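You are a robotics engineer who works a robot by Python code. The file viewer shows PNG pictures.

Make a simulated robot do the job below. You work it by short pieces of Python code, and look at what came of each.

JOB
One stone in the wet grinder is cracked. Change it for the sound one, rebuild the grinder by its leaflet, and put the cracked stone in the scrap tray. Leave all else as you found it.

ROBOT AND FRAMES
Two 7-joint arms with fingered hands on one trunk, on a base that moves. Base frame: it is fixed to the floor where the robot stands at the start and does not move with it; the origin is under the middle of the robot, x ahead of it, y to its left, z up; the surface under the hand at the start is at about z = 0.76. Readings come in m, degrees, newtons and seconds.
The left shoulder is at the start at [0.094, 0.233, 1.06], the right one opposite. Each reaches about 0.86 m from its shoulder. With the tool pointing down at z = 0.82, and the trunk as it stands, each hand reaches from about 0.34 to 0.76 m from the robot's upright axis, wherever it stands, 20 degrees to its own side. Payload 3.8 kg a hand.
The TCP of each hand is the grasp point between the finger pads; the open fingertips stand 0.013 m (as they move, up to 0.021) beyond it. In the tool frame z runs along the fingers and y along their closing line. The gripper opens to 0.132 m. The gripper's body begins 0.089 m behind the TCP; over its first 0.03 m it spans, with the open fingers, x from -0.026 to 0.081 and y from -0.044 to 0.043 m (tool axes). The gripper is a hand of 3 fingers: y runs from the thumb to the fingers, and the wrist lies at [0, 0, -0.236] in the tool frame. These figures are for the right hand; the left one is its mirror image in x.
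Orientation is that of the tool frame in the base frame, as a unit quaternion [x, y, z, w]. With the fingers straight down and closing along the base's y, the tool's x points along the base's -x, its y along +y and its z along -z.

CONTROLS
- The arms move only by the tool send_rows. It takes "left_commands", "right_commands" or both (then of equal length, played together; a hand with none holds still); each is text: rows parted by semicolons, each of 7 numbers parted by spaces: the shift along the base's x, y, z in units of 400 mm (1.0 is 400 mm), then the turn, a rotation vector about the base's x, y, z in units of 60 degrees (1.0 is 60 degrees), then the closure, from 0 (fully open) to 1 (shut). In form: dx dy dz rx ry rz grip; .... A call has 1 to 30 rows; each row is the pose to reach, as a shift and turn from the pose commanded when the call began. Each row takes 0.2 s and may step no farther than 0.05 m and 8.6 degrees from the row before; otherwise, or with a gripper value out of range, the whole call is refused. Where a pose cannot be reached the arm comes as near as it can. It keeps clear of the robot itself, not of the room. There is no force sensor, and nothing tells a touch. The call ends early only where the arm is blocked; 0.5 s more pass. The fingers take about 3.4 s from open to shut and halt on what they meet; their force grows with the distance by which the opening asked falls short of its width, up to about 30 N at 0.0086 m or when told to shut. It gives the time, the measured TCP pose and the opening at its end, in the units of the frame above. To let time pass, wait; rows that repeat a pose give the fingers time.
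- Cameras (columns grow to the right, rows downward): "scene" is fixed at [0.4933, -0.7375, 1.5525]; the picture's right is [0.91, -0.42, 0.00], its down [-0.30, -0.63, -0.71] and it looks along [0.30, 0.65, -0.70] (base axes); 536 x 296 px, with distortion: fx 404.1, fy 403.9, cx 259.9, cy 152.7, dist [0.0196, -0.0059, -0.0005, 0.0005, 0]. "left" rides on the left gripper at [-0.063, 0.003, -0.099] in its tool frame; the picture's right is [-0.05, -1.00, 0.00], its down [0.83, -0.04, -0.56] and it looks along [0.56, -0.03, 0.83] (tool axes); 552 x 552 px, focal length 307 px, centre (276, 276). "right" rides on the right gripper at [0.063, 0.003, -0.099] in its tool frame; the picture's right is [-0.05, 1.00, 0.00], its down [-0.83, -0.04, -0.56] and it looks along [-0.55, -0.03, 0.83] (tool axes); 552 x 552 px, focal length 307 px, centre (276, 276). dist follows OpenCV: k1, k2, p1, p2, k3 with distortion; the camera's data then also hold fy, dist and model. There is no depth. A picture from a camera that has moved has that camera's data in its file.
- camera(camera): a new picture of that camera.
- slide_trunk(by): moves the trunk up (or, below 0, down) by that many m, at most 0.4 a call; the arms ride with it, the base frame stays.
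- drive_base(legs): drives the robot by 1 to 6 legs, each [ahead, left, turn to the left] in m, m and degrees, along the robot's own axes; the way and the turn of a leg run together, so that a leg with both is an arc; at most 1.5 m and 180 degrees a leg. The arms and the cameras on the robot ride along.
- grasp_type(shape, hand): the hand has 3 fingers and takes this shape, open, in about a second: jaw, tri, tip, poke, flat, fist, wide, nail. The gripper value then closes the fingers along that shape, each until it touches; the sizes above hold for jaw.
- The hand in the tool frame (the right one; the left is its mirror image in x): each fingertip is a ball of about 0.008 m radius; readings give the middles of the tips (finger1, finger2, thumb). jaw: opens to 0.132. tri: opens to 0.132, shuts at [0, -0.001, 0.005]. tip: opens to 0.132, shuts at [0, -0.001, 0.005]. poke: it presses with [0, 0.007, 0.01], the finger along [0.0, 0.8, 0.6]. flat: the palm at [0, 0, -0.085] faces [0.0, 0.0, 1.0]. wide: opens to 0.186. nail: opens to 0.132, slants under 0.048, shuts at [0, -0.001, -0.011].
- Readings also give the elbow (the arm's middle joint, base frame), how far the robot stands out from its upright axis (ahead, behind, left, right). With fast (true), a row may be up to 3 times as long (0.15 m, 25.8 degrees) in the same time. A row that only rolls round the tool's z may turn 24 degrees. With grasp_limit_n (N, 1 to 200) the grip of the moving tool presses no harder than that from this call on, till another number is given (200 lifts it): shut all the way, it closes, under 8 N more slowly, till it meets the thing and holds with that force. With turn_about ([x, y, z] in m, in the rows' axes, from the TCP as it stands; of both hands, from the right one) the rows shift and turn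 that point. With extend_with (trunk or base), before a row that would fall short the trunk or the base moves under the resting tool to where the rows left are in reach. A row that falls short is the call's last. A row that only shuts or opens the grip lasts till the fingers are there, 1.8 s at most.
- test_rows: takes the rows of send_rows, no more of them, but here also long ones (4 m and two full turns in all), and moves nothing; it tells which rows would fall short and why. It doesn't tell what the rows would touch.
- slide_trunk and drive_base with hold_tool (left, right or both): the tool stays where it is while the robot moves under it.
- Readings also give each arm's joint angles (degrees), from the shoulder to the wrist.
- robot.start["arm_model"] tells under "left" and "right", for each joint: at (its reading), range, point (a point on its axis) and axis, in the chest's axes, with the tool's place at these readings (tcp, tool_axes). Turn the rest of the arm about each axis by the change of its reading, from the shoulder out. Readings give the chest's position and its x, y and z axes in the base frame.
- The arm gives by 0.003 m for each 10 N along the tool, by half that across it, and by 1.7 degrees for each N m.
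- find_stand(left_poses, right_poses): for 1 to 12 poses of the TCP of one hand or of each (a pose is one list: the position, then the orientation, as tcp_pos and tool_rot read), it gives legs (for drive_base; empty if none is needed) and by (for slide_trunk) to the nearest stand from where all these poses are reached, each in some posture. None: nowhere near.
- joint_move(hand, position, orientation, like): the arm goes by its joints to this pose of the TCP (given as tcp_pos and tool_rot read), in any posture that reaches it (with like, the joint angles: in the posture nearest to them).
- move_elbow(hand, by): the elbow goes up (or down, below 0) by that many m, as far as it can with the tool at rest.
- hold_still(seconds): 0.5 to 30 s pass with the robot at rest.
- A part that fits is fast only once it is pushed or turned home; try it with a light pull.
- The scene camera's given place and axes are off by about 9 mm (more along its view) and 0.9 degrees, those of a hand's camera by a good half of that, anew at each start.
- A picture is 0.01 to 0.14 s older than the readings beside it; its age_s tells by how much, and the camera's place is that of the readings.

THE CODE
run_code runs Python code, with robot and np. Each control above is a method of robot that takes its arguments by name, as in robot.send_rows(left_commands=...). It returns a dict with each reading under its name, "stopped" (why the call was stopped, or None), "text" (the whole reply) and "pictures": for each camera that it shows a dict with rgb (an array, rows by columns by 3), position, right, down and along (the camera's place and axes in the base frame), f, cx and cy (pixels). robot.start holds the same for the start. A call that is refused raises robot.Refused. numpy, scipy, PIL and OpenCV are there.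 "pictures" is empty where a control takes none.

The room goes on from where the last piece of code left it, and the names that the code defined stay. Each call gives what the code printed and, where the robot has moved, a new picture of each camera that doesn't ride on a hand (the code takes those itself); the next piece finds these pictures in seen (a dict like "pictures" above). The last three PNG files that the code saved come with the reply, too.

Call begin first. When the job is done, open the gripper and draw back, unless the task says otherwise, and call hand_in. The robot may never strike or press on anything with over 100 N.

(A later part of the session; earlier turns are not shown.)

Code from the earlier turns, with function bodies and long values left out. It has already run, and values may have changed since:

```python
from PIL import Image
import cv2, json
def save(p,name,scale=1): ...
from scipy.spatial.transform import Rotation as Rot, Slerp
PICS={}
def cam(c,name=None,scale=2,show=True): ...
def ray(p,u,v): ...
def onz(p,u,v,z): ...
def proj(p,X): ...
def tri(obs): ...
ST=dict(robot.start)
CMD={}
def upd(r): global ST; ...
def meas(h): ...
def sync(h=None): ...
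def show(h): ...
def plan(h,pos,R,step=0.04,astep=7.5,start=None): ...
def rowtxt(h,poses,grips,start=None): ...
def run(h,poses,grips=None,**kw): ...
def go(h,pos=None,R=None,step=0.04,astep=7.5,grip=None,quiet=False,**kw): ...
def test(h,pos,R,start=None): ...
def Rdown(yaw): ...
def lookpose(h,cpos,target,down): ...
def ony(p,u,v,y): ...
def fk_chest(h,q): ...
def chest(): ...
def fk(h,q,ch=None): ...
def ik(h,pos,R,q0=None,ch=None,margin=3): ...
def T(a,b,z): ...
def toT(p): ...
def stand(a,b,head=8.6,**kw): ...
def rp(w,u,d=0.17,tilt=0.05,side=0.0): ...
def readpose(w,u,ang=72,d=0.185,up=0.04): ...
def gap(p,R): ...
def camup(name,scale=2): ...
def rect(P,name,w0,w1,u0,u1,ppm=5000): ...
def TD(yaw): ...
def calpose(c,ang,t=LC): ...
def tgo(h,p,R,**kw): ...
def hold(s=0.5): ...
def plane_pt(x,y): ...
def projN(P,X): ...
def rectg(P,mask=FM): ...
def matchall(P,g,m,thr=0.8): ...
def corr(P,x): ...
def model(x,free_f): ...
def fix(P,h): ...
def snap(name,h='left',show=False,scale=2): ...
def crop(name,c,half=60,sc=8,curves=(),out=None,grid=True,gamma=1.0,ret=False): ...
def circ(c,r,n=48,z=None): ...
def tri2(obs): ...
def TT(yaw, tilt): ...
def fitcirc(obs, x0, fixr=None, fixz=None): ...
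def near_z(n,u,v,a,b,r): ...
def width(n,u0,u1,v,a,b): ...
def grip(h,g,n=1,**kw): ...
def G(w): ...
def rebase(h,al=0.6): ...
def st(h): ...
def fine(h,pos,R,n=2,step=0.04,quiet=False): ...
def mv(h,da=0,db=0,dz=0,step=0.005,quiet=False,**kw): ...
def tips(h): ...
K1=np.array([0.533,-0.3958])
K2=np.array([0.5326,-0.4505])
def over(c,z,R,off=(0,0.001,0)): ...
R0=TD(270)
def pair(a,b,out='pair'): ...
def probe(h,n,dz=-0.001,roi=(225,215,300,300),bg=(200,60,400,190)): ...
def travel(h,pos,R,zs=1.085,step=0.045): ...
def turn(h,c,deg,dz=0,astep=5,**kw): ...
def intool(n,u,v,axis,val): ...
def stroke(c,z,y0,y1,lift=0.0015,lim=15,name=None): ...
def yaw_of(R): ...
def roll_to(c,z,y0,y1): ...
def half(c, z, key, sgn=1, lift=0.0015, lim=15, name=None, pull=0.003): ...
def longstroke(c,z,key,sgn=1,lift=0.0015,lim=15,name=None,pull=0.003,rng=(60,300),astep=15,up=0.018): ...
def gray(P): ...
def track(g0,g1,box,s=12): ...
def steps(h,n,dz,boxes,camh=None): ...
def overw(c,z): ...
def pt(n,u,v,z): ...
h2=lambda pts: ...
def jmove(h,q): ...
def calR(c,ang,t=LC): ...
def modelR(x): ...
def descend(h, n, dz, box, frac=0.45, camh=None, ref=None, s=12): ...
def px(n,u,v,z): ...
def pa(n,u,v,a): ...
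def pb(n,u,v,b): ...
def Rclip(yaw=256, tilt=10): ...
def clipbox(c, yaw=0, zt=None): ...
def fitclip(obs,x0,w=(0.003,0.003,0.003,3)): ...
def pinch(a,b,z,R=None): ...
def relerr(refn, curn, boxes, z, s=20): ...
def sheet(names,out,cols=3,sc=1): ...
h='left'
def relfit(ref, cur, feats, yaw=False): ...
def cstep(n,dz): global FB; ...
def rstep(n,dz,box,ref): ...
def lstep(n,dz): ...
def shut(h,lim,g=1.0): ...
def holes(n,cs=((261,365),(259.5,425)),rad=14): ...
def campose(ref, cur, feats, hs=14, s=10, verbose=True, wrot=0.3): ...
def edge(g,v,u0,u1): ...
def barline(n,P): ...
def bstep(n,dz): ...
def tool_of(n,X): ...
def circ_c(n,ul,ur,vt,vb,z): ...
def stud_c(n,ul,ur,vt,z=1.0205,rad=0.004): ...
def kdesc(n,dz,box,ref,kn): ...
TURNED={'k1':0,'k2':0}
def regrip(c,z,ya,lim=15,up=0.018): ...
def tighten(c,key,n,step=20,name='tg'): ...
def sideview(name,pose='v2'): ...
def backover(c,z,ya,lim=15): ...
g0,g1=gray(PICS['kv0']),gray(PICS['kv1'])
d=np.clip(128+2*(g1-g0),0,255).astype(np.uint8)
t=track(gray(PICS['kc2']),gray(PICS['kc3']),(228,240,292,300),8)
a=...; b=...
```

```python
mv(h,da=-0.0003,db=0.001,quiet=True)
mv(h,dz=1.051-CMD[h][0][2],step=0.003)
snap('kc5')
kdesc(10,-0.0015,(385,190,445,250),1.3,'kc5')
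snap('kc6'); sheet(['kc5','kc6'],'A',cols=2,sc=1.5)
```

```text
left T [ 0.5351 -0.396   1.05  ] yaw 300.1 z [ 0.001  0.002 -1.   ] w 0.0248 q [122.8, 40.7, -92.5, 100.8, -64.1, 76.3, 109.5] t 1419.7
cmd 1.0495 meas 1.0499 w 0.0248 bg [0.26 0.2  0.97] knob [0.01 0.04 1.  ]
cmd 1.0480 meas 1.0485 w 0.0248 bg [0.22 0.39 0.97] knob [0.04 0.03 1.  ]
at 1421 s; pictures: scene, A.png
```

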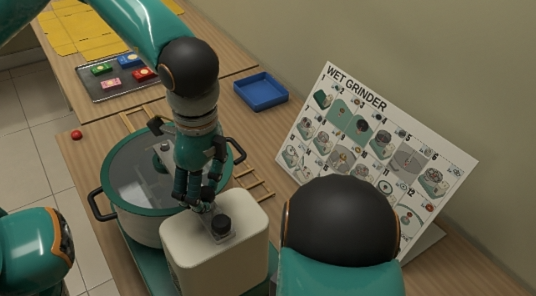

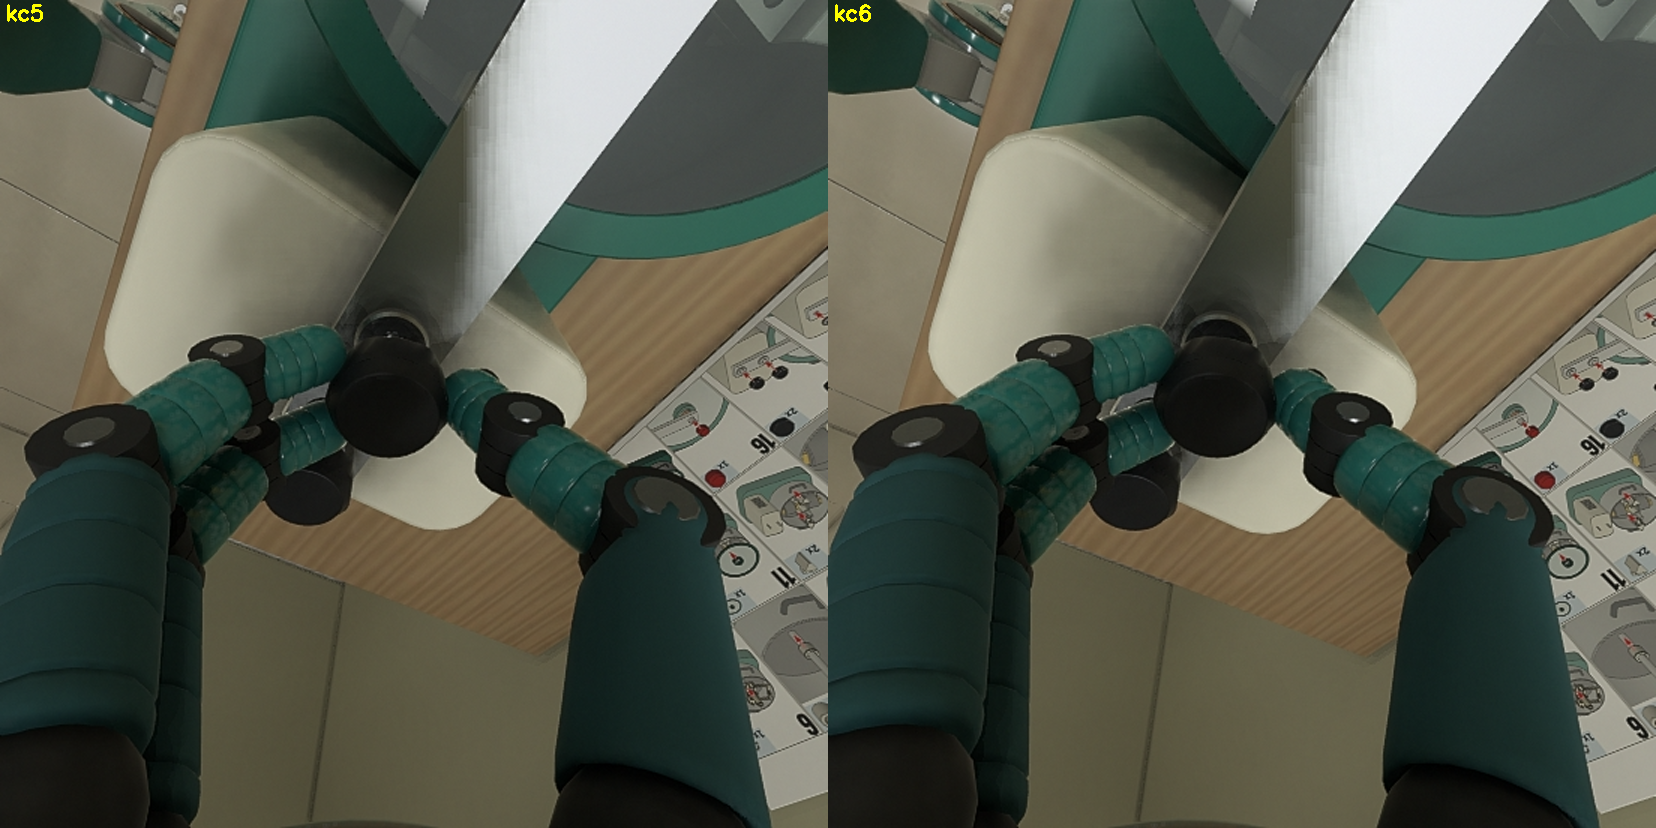

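```python
kdesc(8,-0.0015,(262,335,330,368),1.8,'kc5')
snap('kc6')
a=crop('ka6',(262,255),60,7,ret=True,gamma=0.5); b=crop('kc6',(262,255),60,7,ret=True,gamma=0.5); pair(a,b,'A')
```

```text
cmd 1.0465 meas 1.0471 w 0.0251 bg [0.13 1.81 0.99] knob [0.3  0.27 0.99]
cmd 1.0450 meas 1.0444 w 0.0251 bg [-0.08  2.56  0.98] knob [0.14 0.1  0.99]
cmd 1.0435 meas 1.0431 w 0.0251 bg [0.2  2.32 0.99] knob [0.16 0.11 0.99]
cmd 1.0420 meas 1.0420 w 0.0251 bg [0.4  1.4  0.99] knob [0.13 0.11 0.99]
cmd 1.0405 meas 1.0401 w 0.0251 bg [0.28 2.1  1.  ] knob [0.03 0.05 0.99]
cmd 1.0390 meas 1.0391 w 0.0251 bg [0.18 2.26 0.99] knob [-0.53 -0.07  0.97]
cmd 1.0375 meas 1.0389 w 0.0251 bg [0.   0.02 1.  ] knob [-0.43 -0.25  0.97]
cmd 1.0360 meas 1.0387 w 0.0251 bg [0.13 0.21 0.99] knob [-0.03  0.16  0.98]
at 1425 s; pictures: scene, A.png
```

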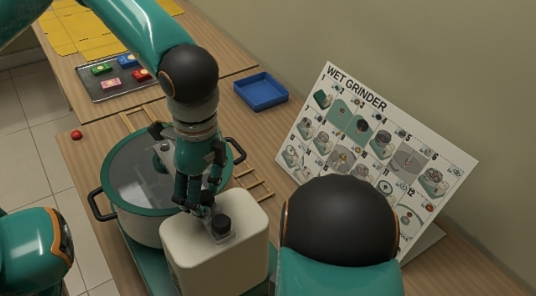

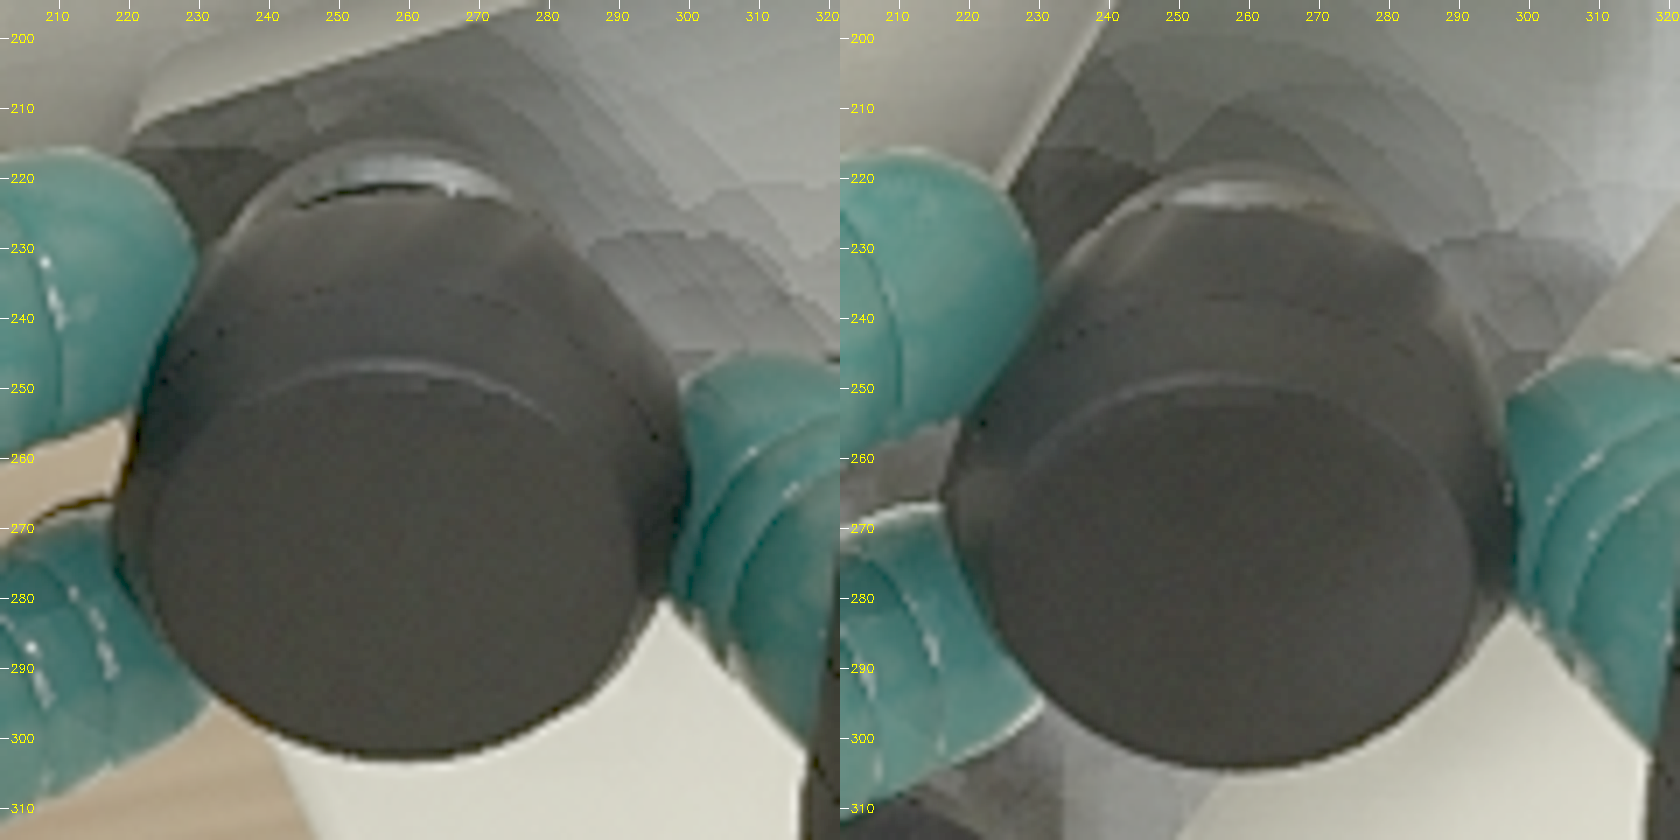

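```python
mv(h,dz=0.002,quiet=True)
c=toT(CMD[h][0]+CMD[h][1].apply([-0.0008,0.0015,0]))[:2]; print(c,K1)
print(grip(h,1.0,1,grasp_limit_n=15)[0])
turn(h,c,-120,dz=-0.0004,astep=7.5); snap('kc7')
turn(h,c,-120,dz=-0.0004,astep=7.5); snap('kc8'); TURNED['k1']=-240
steps(h,3,0.0015,[(228,280,290,308)])
mv(h,dz=-0.003,quiet=True)
sheet(['kc6','kc7','kc8'],'A')
```

```text
[ 0.5328 -0.3956] [ 0.533  -0.3958]
0.0245
left T [ 0.5318 -0.3986  1.0376] yaw 180.1 z [-0.004  0.    -1.   ] w 0.0249 q [111.0, 39.3, -80.3, 101.2, -73.3, 84.8, -6.1] t 1429.3
left T [ 0.5316 -0.395   1.0375] yaw 60.1 z [ 0.004  0.002 -1.   ] w 0.0242 q [103.5, 38.1, -70.7, 102.2, -79.4, 92.4, -123.7] t 1432.8
cmd 1.0387 meas 1.0377 w 0.0242 [-0.05 -0.04  1.  ]
cmd 1.0402 meas 1.0381 w 0.0241 [ 0.28 -0.81  0.99]
cmd 1.0417 meas 1.0384 w 0.0243 [ 0.12 -1.11  0.99]
at 1434 s; pictures: scene, A.png
```

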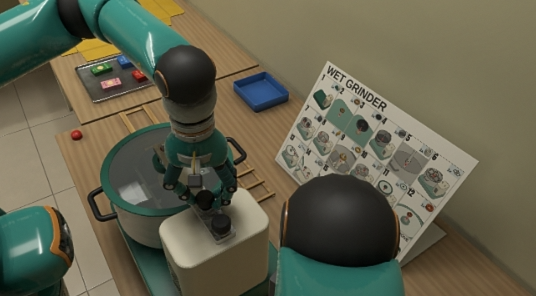

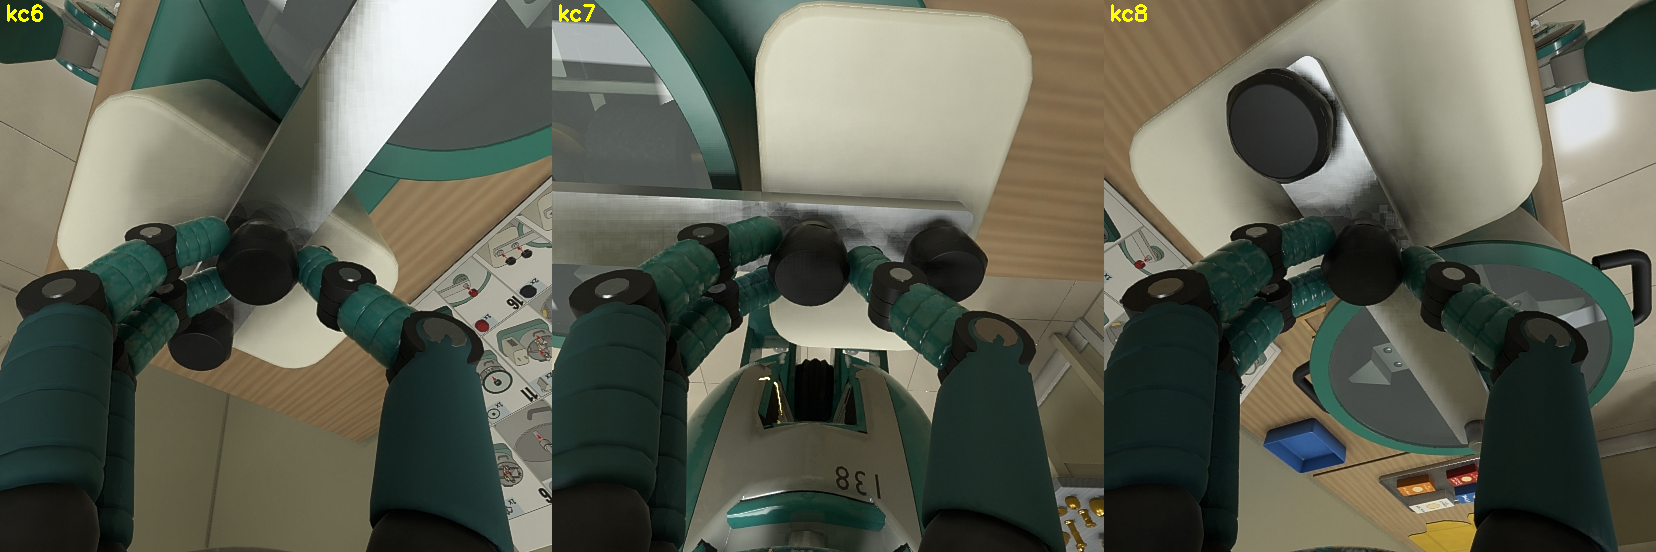

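```python
for i,z in enumerate((1.0382,1.0374,1.0366,1.0358)):
    o=longstroke(K1,z,'k1',sgn=-1,lift=-0.0008,lim=15,name='kd%d'%i,pull=0,rng=(60,300),astep=12)
    if o is None: break
ims=[crop('kd%ds'%i,(262,262),50,4,ret=True,gamma=0.5) for i in range(4)]; ims2=[crop('kd%d'%i,(262,262),50,4,ret=True,gamma=0.5) for i in range(4)]
Image.fromarray(np.vstack([np.hstack(ims),np.hstack(ims2)])).save('A.png')
```

```text
left T [ 0.5312 -0.3942  1.0377] yaw 59.6 z [-0.003  0.001 -1.   ] w 0.0239 q [105.0, 38.4, -72.5, 101.8, -78.1, 91.2, -124.6] t 1446.5
{'k1': -480, 'k2': -1608} e [-0.0002 -0.0007  0.0009] w 0.0246->0.0239 z0 1.0388 z1 1.0377 pull 1.0377
left T [ 0.5304 -0.3934  1.036 ] yaw 59.6 z [-0.003  0.001 -1.   ] w 0.0245 q [105.7, 38.7, -73.6, 101.9, -77.5, 90.3, -124.9] t 1458.8
{'k1': -720, 'k2': -1608} e [ 0.0005 -0.0011  0.0014] w 0.0245->0.0245 z0 1.0385 z1 1.0360 pull 1.0360
left T [ 0.5326 -0.3937  1.0365] yaw 59.6 z [-0.003  0.001 -1.   ] w 0.0249 q [106.6, 38.8, -75.0, 101.8, -76.8, 89.0, -125.2] t 1471.8
{'k1': -960, 'k2': -1608} e [ 0.     -0.0001  0.0001] w 0.0264->0.0249 z0 1.0363 z1 1.0365 pull 1.0365
left T [ 0.5312 -0.3948  1.0343] yaw 59.8 z [-0.003  0.001 -1.   ] w 0.0241 q [107.8, 39.3, -76.4, 102.0, -76.0, 87.8, -125.1] t 1484.0
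{'k1': -1200, 'k2': -1608} e [-0.0006  0.002   0.0004] w 0.0247->0.0241 z0 1.0353 z1 1.0343 pull 1.0343
at 1484 s; pictures: scene, A.png
```

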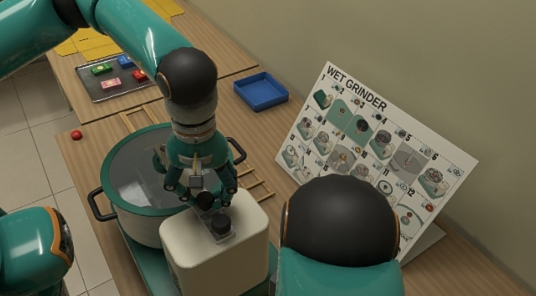

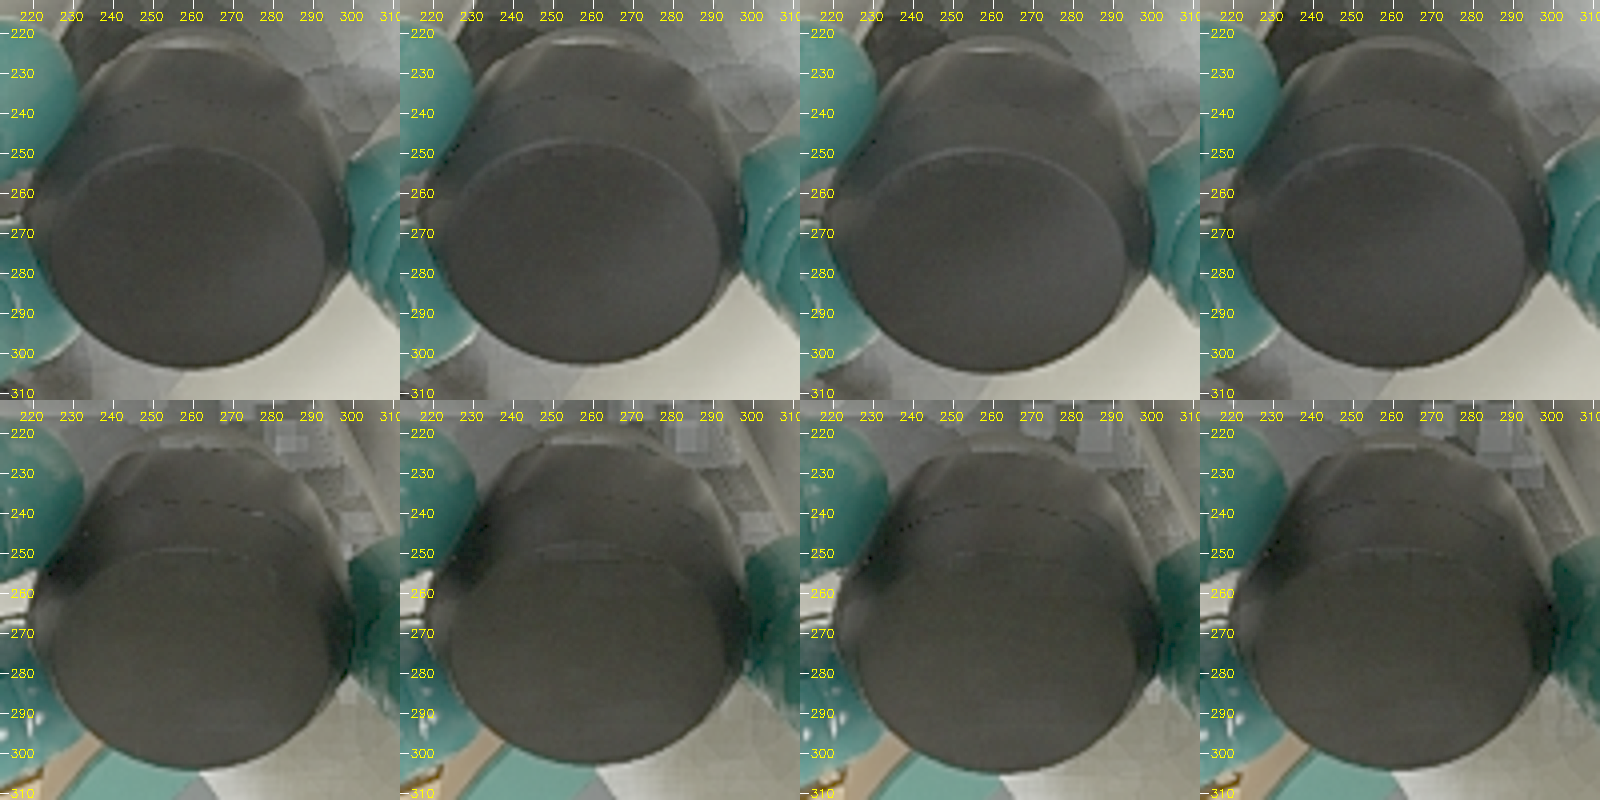

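```python
def tighten(c,key,n,step=20,name='tg',lim=2.2):
    snap('pr'); gk=gray(PICS['pr']); ims=[crop('pr',(262,262),50,3,ret=True,gamma=0.5,grid=False)]; res=False
    for i in range(n):
        p0,Rr=CMD[h]; cc=T(c[0],c[1],0); ps=[]
        for k in range(1,4):
            Q=Rot.from_euler('z',-step*k/3,degrees=True); ps.append((cc+Q.apply(p0-cc)+[0,0,-0.00125*step/360*k/3],Q*Rr))
        if not run(h,ps): break
        TURNED[key]-=step; snap('pr'); lag=(yaw_of(meas(h)[1])-yaw_of(CMD[h][1])); dev=toT(meas(h)[0]-CMD[h][0])*1000
        g=gray(PICS['pr']); col=g[285:320,252:266].mean(1); d=np.abs(np.diff(col)); vb=285.5+np.argmax(d)
        im=crop('pr',(262,262),50,3,ret=True,gamma=0.5,grid=False); cv2.putText(im,str(TURNED[key]),(4,18),0,0.6,(255,255,0),2); ims.append(im)
        print(TURNED[key],'yaw %.0f lag %.1f z %.4f w %.4f'%(yaw_of(CMD[h][1]),lag,ST['left_tcp_pos'][2],ST['left_gripper_width']),'dev',np.round(dev[:2],1),'far edge',vb)
        if np.hypot(*dev[:2])>lim+1.3 or lag>1.3: print('resists'); res=True; break
    while len(ims)%5: ims.append(np.zeros_like(ims[0]))
    Image.fromarray(np.vstack([np.hstack(ims[i:i+5]) for i in range(0,len(ims),5)])).save(name+'.png'); return res
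regrip(K1,1.035,300)
tighten(K1,'k1',12,step=20)
```

```text
shut w 0.025
-1220 yaw 280 lag 0.1 z 1.0344 w 0.0244 dev [-1.4 -1.2] far edge 305.5
-1240 yaw 260 lag -0.2 z 1.0343 w 0.0244 dev [-1.4 -1.2] far edge 305.5
-1260 yaw 240 lag -0.0 z 1.0349 w 0.0243 dev [-0.  -0.8] far edge 305.5
-1280 yaw 220 lag -0.3 z 1.0349 w 0.0243 dev [-0.3 -0.1] far edge 305.5
-1300 yaw 200 lag -0.1 z 1.0348 w 0.0241 dev [-0.5 -0.2] far edge 305.5
-1320 yaw 180 lag -0.2 z 1.0338 w 0.0244 dev [-0.3  0.2] far edge 306.5
-1340 yaw 160 lag -0.2 z 1.0345 w 0.0244 dev [-0.5 -0.2] far edge 306.5
-1360 yaw 140 lag -0.3 z 1.0344 w 0.0244 dev [-0.6 -0.2] far edge 306.5
-1380 yaw 120 lag -0.0 z 1.0338 w 0.0244 dev [-0.9  0.6] far edge 306.5
-1400 yaw 100 lag -0.4 z 1.0332 w 0.0247 dev [-1.3 -0.7] far edge 306.5
-1420 yaw 80 lag -0.1 z 1.0333 w 0.0247 dev [-0.7 -0.7] far edge 306.5
-1440 yaw 60 lag -0.1 z 1.0339 w 0.0247 dev [-1.3  0.1] far edge 306.5
at 1503 s; pictures: scene, tg.png
```

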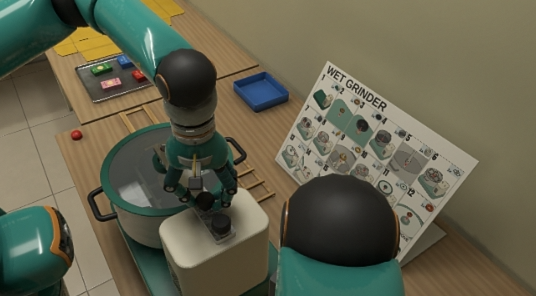

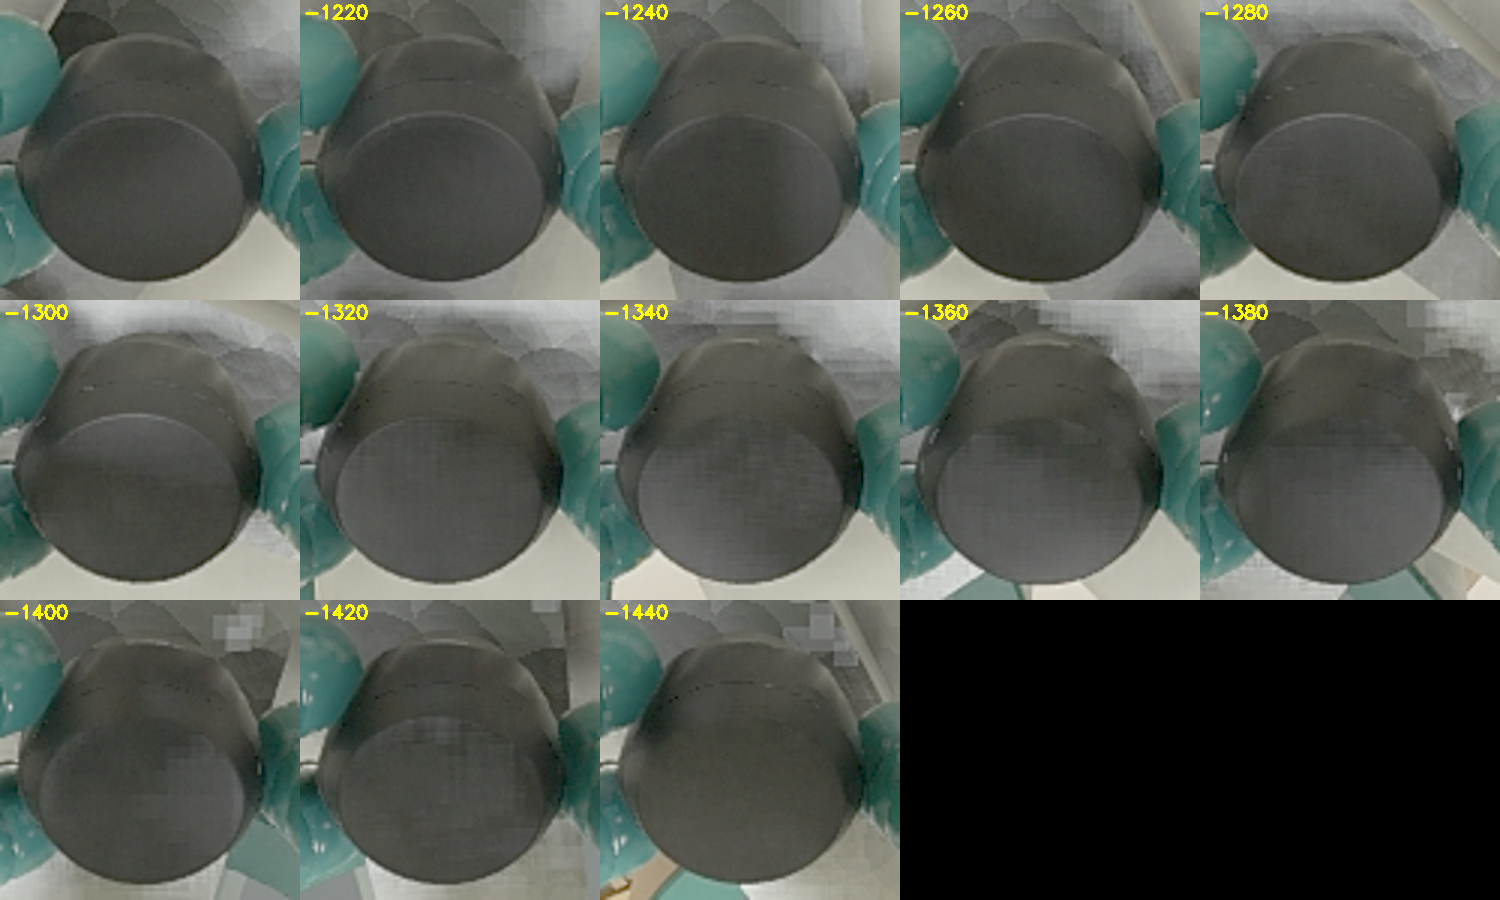

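```python
regrip(K1,1.0345,300)
tighten(K1,'k1',9,step=12)
```

```text
shut w 0.0255
-1452 yaw 288 lag -0.2 z 1.0345 w 0.0254 dev [-0.2 -0.5] far edge 304.5
-1464 yaw 276 lag 0.2 z 1.0345 w 0.0255 dev [-0.2 -0.5] far edge 304.5
-1476 yaw 264 lag 0.1 z 1.0345 w 0.0255 dev [-1.1 -0.1] far edge 304.5
-1488 yaw 252 lag 0.2 z 1.0345 w 0.0254 dev [-1.2 -0.1] far edge 304.5
-1500 yaw 240 lag 0.4 z 1.0345 w 0.0250 dev [-1.5 -0.2] far edge 303.5
-1512 yaw 228 lag 0.3 z 1.0343 w 0.0253 dev [-1.3 -0.7] far edge 303.5
-1524 yaw 216 lag 0.4 z 1.0343 w 0.0253 dev [-1.4 -0.6] far edge 303.5
-1536 yaw 204 lag 0.4 z 1.0351 w 0.0245 dev [-2.5  0.5] far edge 302.5
-1548 yaw 192 lag 0.3 z 1.0352 w 0.0245 dev [-2.8  0.6] far edge 302.5
at 1520 s; pictures: scene, tg.png
```

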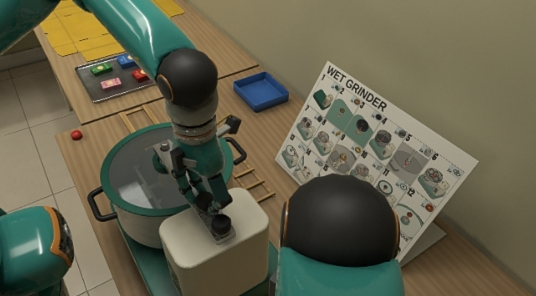

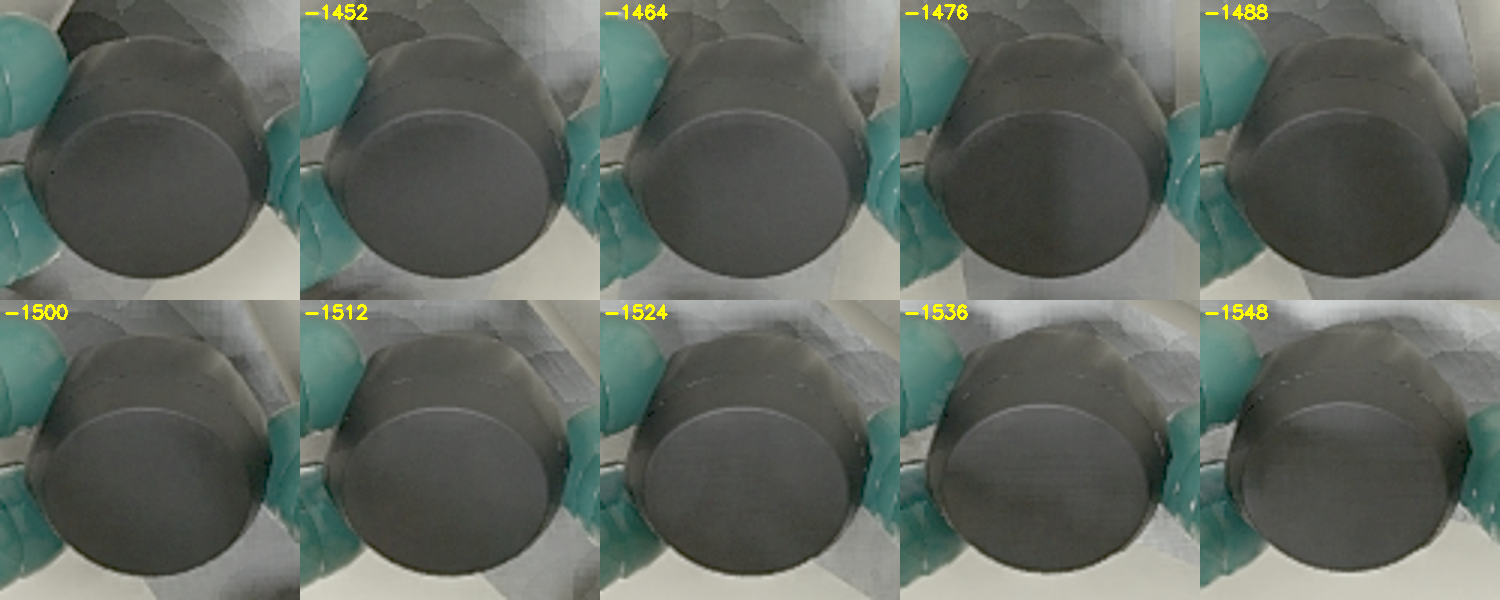

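```python
print(grip(h,G(0.031),2)[0])
mv(h,dz=0.02,step=0.004)
sideview('kv2')
a=crop('v2',(290,240),60,7,ret=True,gamma=0.6); b=crop('kv2',(290,240),60,7,ret=True,gamma=0.6); pair(a,b,'A')
```

```text
0.0296
left T [ 0.5333 -0.3986  1.0547] yaw 191.9 z [ 0.  0. -1.] w 0.0305 q [121.1, 40.5, -90.5, 100.7, -65.0, 77.7, 1.9] t 1522.7
left T [ 0.4983 -0.3847  1.0718] yaw 300.3 z [ 0.249 -0.438 -0.864] w 0.1321 q [141.1, 60.4, -115.1, 132.5, -79.4, 31.1, 124.3] t 1530.2
at 1530 s; pictures: scene, A.png
```

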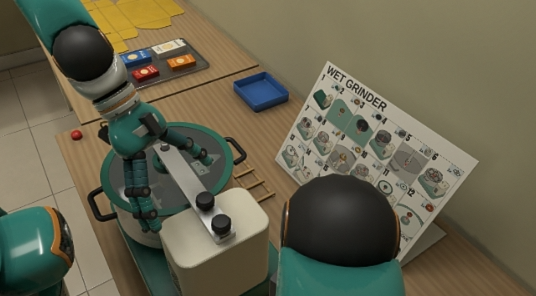

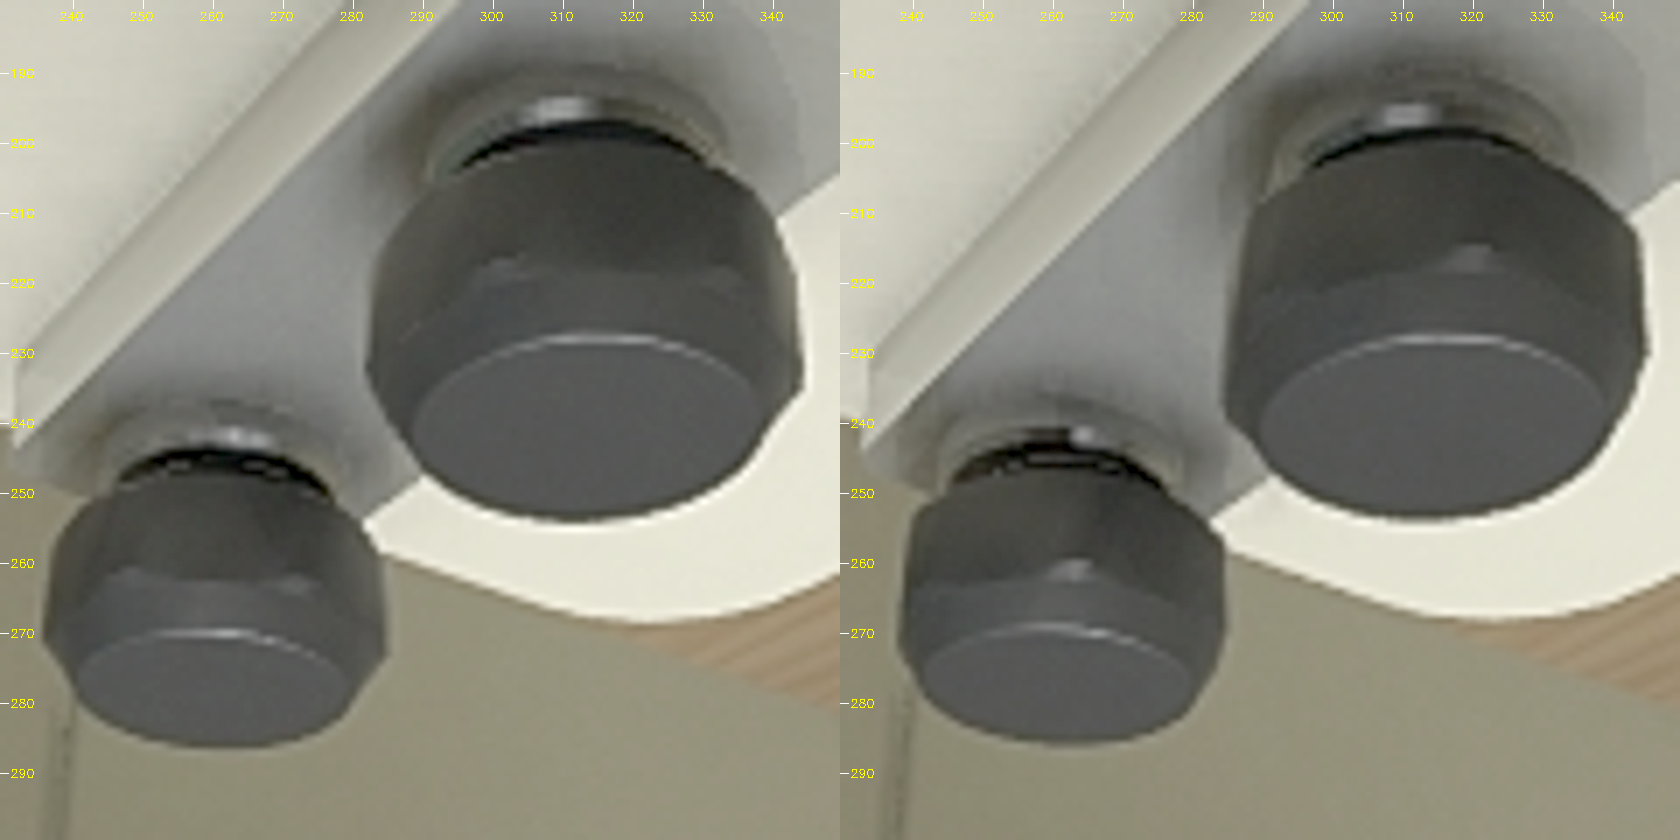

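```python
backover(K1,1.0345,295,lim=24)
tighten(K1,'k1',4,step=9)
```

```text
left T [ 0.5339 -0.3954  1.0339] yaw 295.1 z [-0.004 -0.005 -1.   ] w 0.0386 q [132.9, 37.8, -109.2, 101.3, -53.7, 62.9, 97.8] t 1537.6
shut w 0.0252
-1557 yaw 286 lag 1.0 z 1.0343 w 0.0253 dev [-2. -1.] far edge 302.5
-1566 yaw 277 lag 0.7 z 1.0325 w 0.0245 dev [-0.5 -1.8] far edge 301.5
-1575 yaw 268 lag 0.9 z 1.0340 w 0.0244 dev [-0.8 -3.3] far edge 301.5
-1584 yaw 259 lag 0.6 z 1.0336 w 0.0240 dev [-1.3 -5. ] far edge 297.5
resists
at 1543 s; pictures: scene, tg.png
```

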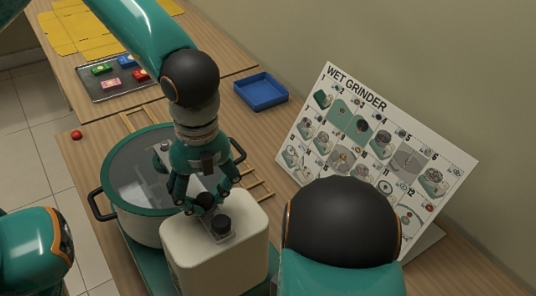

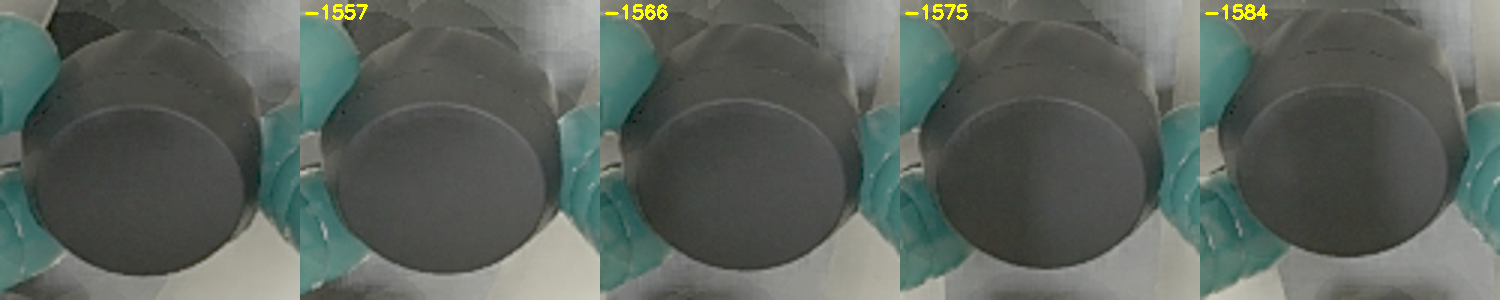

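```python
print(grip(h,G(0.04),2)[0])
sideview('kv3')
a=crop('kv2',(290,240),60,7,ret=True,gamma=0.6); b=crop('kv3',(290,240),60,7,ret=True,gamma=0.6); pair(a,b,'A')
go(h,CMD[h][0]+[0,0,0.02],None,quiet=True); go(h,T(0.50,-0.30,1.10),R0,quiet=True)
grip(h,G(0.05),2)
travel(h,T(0.4112,0.2252,0.815),R0,zs=1.09)
fine(h,T(0.4112,0.2252,0.794),R0,step=0.008)
snap('ca0')
a=crop('a1',(262,245),60,7,ret=True,gamma=0.7); b=crop('ca0',(262,245),60,7,ret=True,gamma=0.7); pair(a,b,'B')
```

```text
0.0409
left T [ 0.4966 -0.3855  1.0717] yaw 300.1 z [ 0.245 -0.436 -0.866] w 0.131 q [142.3, 59.7, -116.7, 132.2, -77.9, 30.0, 123.0] t 1552.2
left T [0.4115 0.2263 0.7939] yaw 269.8 z [ 0.     0.006 -1.   ] w 0.0502 q [82.8, 103.8, -125.0, 90.5, -65.6, 39.4, -13.2] t 1563.6
at 1564 s; pictures: scene, A.png, B.png
```

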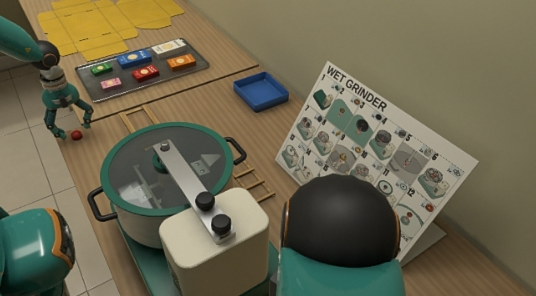

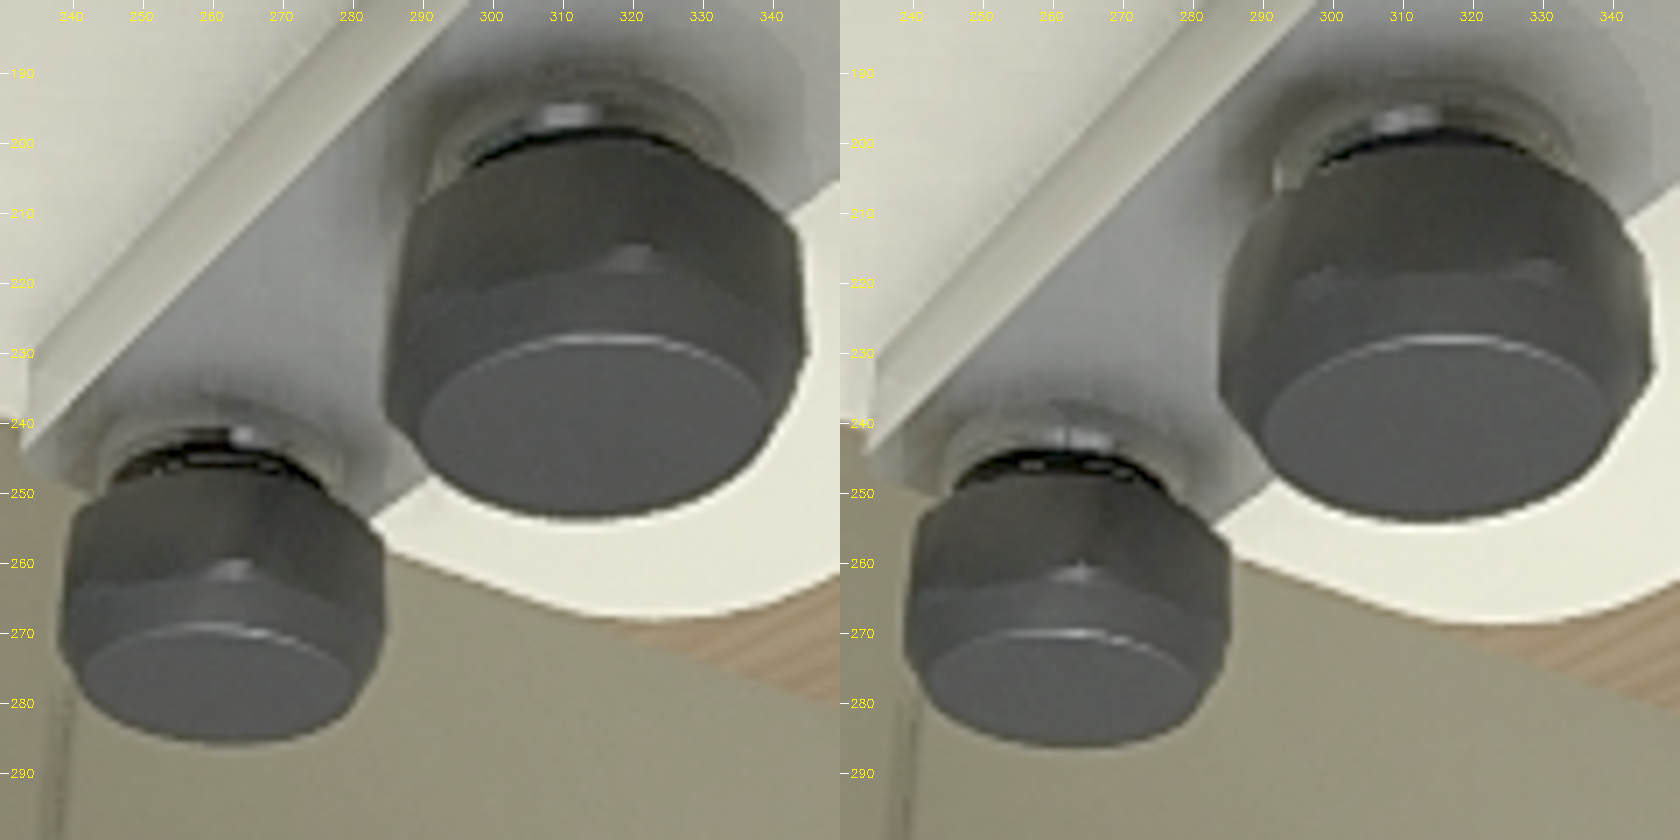

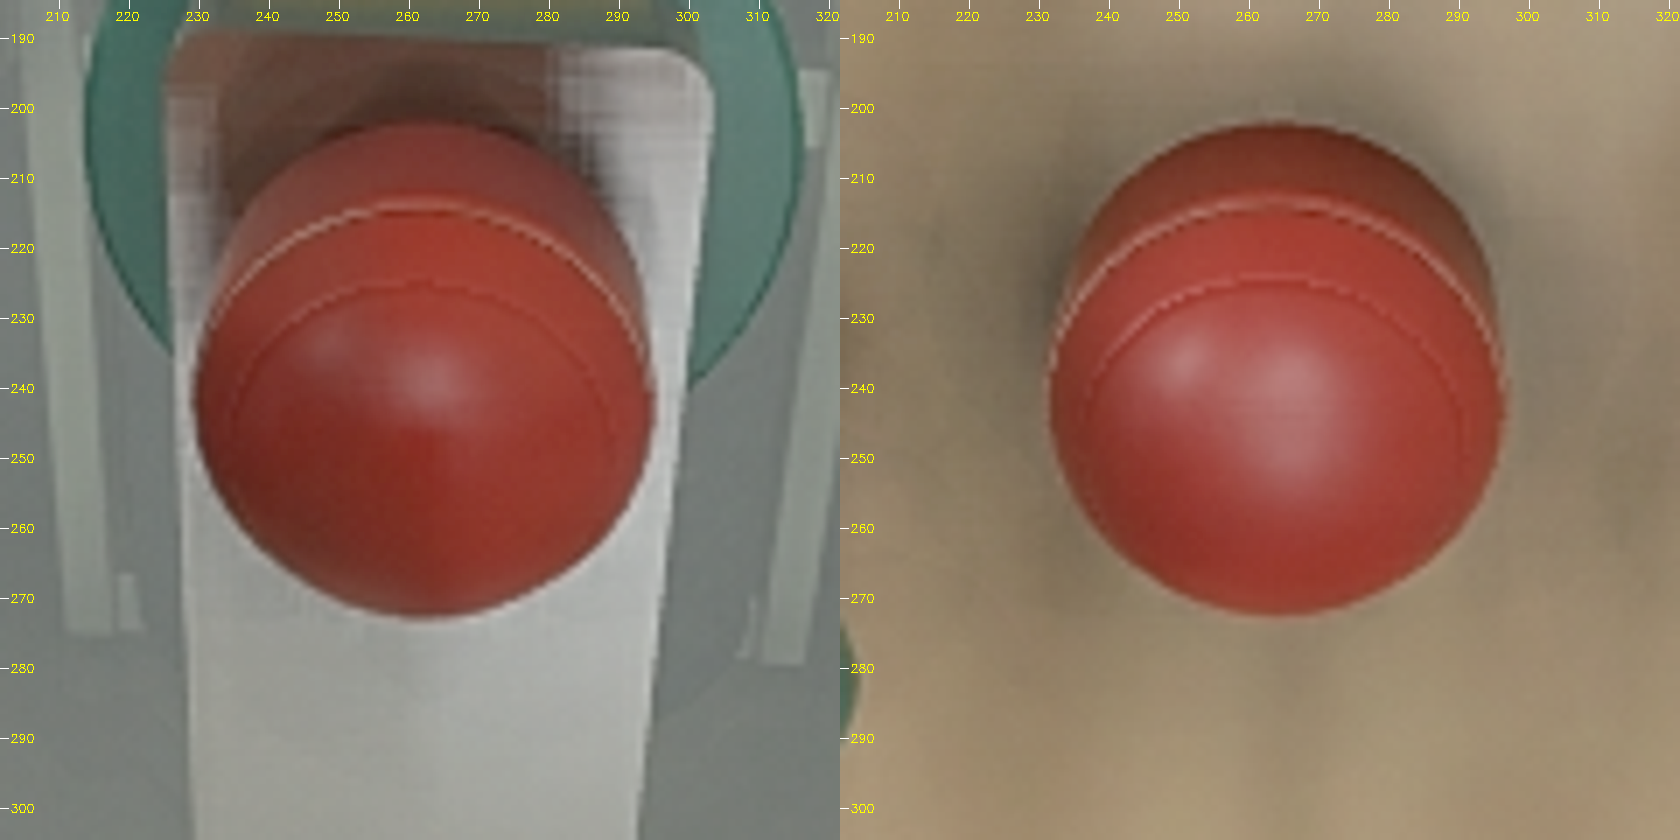

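```python
travel(h,over(K2,1.09,R0),R0,zs=1.09)
grip(h,G(0.038),2)
R=TD(295); go(h,over(K2,1.06,R),R,quiet=True); fine(h,over(K2,1.055,R),R,quiet=True); go(h,over(K2,1.0345,R),R,step=0.007,quiet=True); st(h); shut(h,24)
tighten(K2,'k2',4,step=9)
print(grip(h,G(0.04),2)[0])
sideview('kv4')
a=crop('kv3',(290,240),60,7,ret=True,gamma=0.6); b=crop('kv4',(290,240),60,7,ret=True,gamma=0.6); pair(a,b,'A')
```

```text
left T [ 0.5332 -0.4498  1.0337] yaw 294.8 z [-0.002 -0.003 -1.   ] w 0.0375 q [118.4, 31.2, -87.3, 93.7, -68.3, 79.0, 108.3] t 1573.9
shut w 0.0256
-1617 yaw 286 lag 0.6 z 1.0338 w 0.0255 dev [0.1 0.6] far edge 305.5
-1626 yaw 277 lag 0.8 z 1.0346 w 0.0256 dev [ 1.3 -0.1] far edge 305.5
-1635 yaw 268 lag 0.7 z 1.0346 w 0.0256 dev [ 1.3 -0.2] far edge 305.5
-1644 yaw 259 lag 0.3 z 1.0349 w 0.0256 dev [0.5 0.4] far edge 302.5
0.0409
left T [ 0.4966 -0.3845  1.0733] yaw 299.6 z [ 0.241 -0.443 -0.864] w 0.131 q [114.0, 64.1, -83.4, 132.4, -87.1, 52.8, 126.1] t 1588.4
at 1588 s; pictures: scene, tg.png, A.png
```

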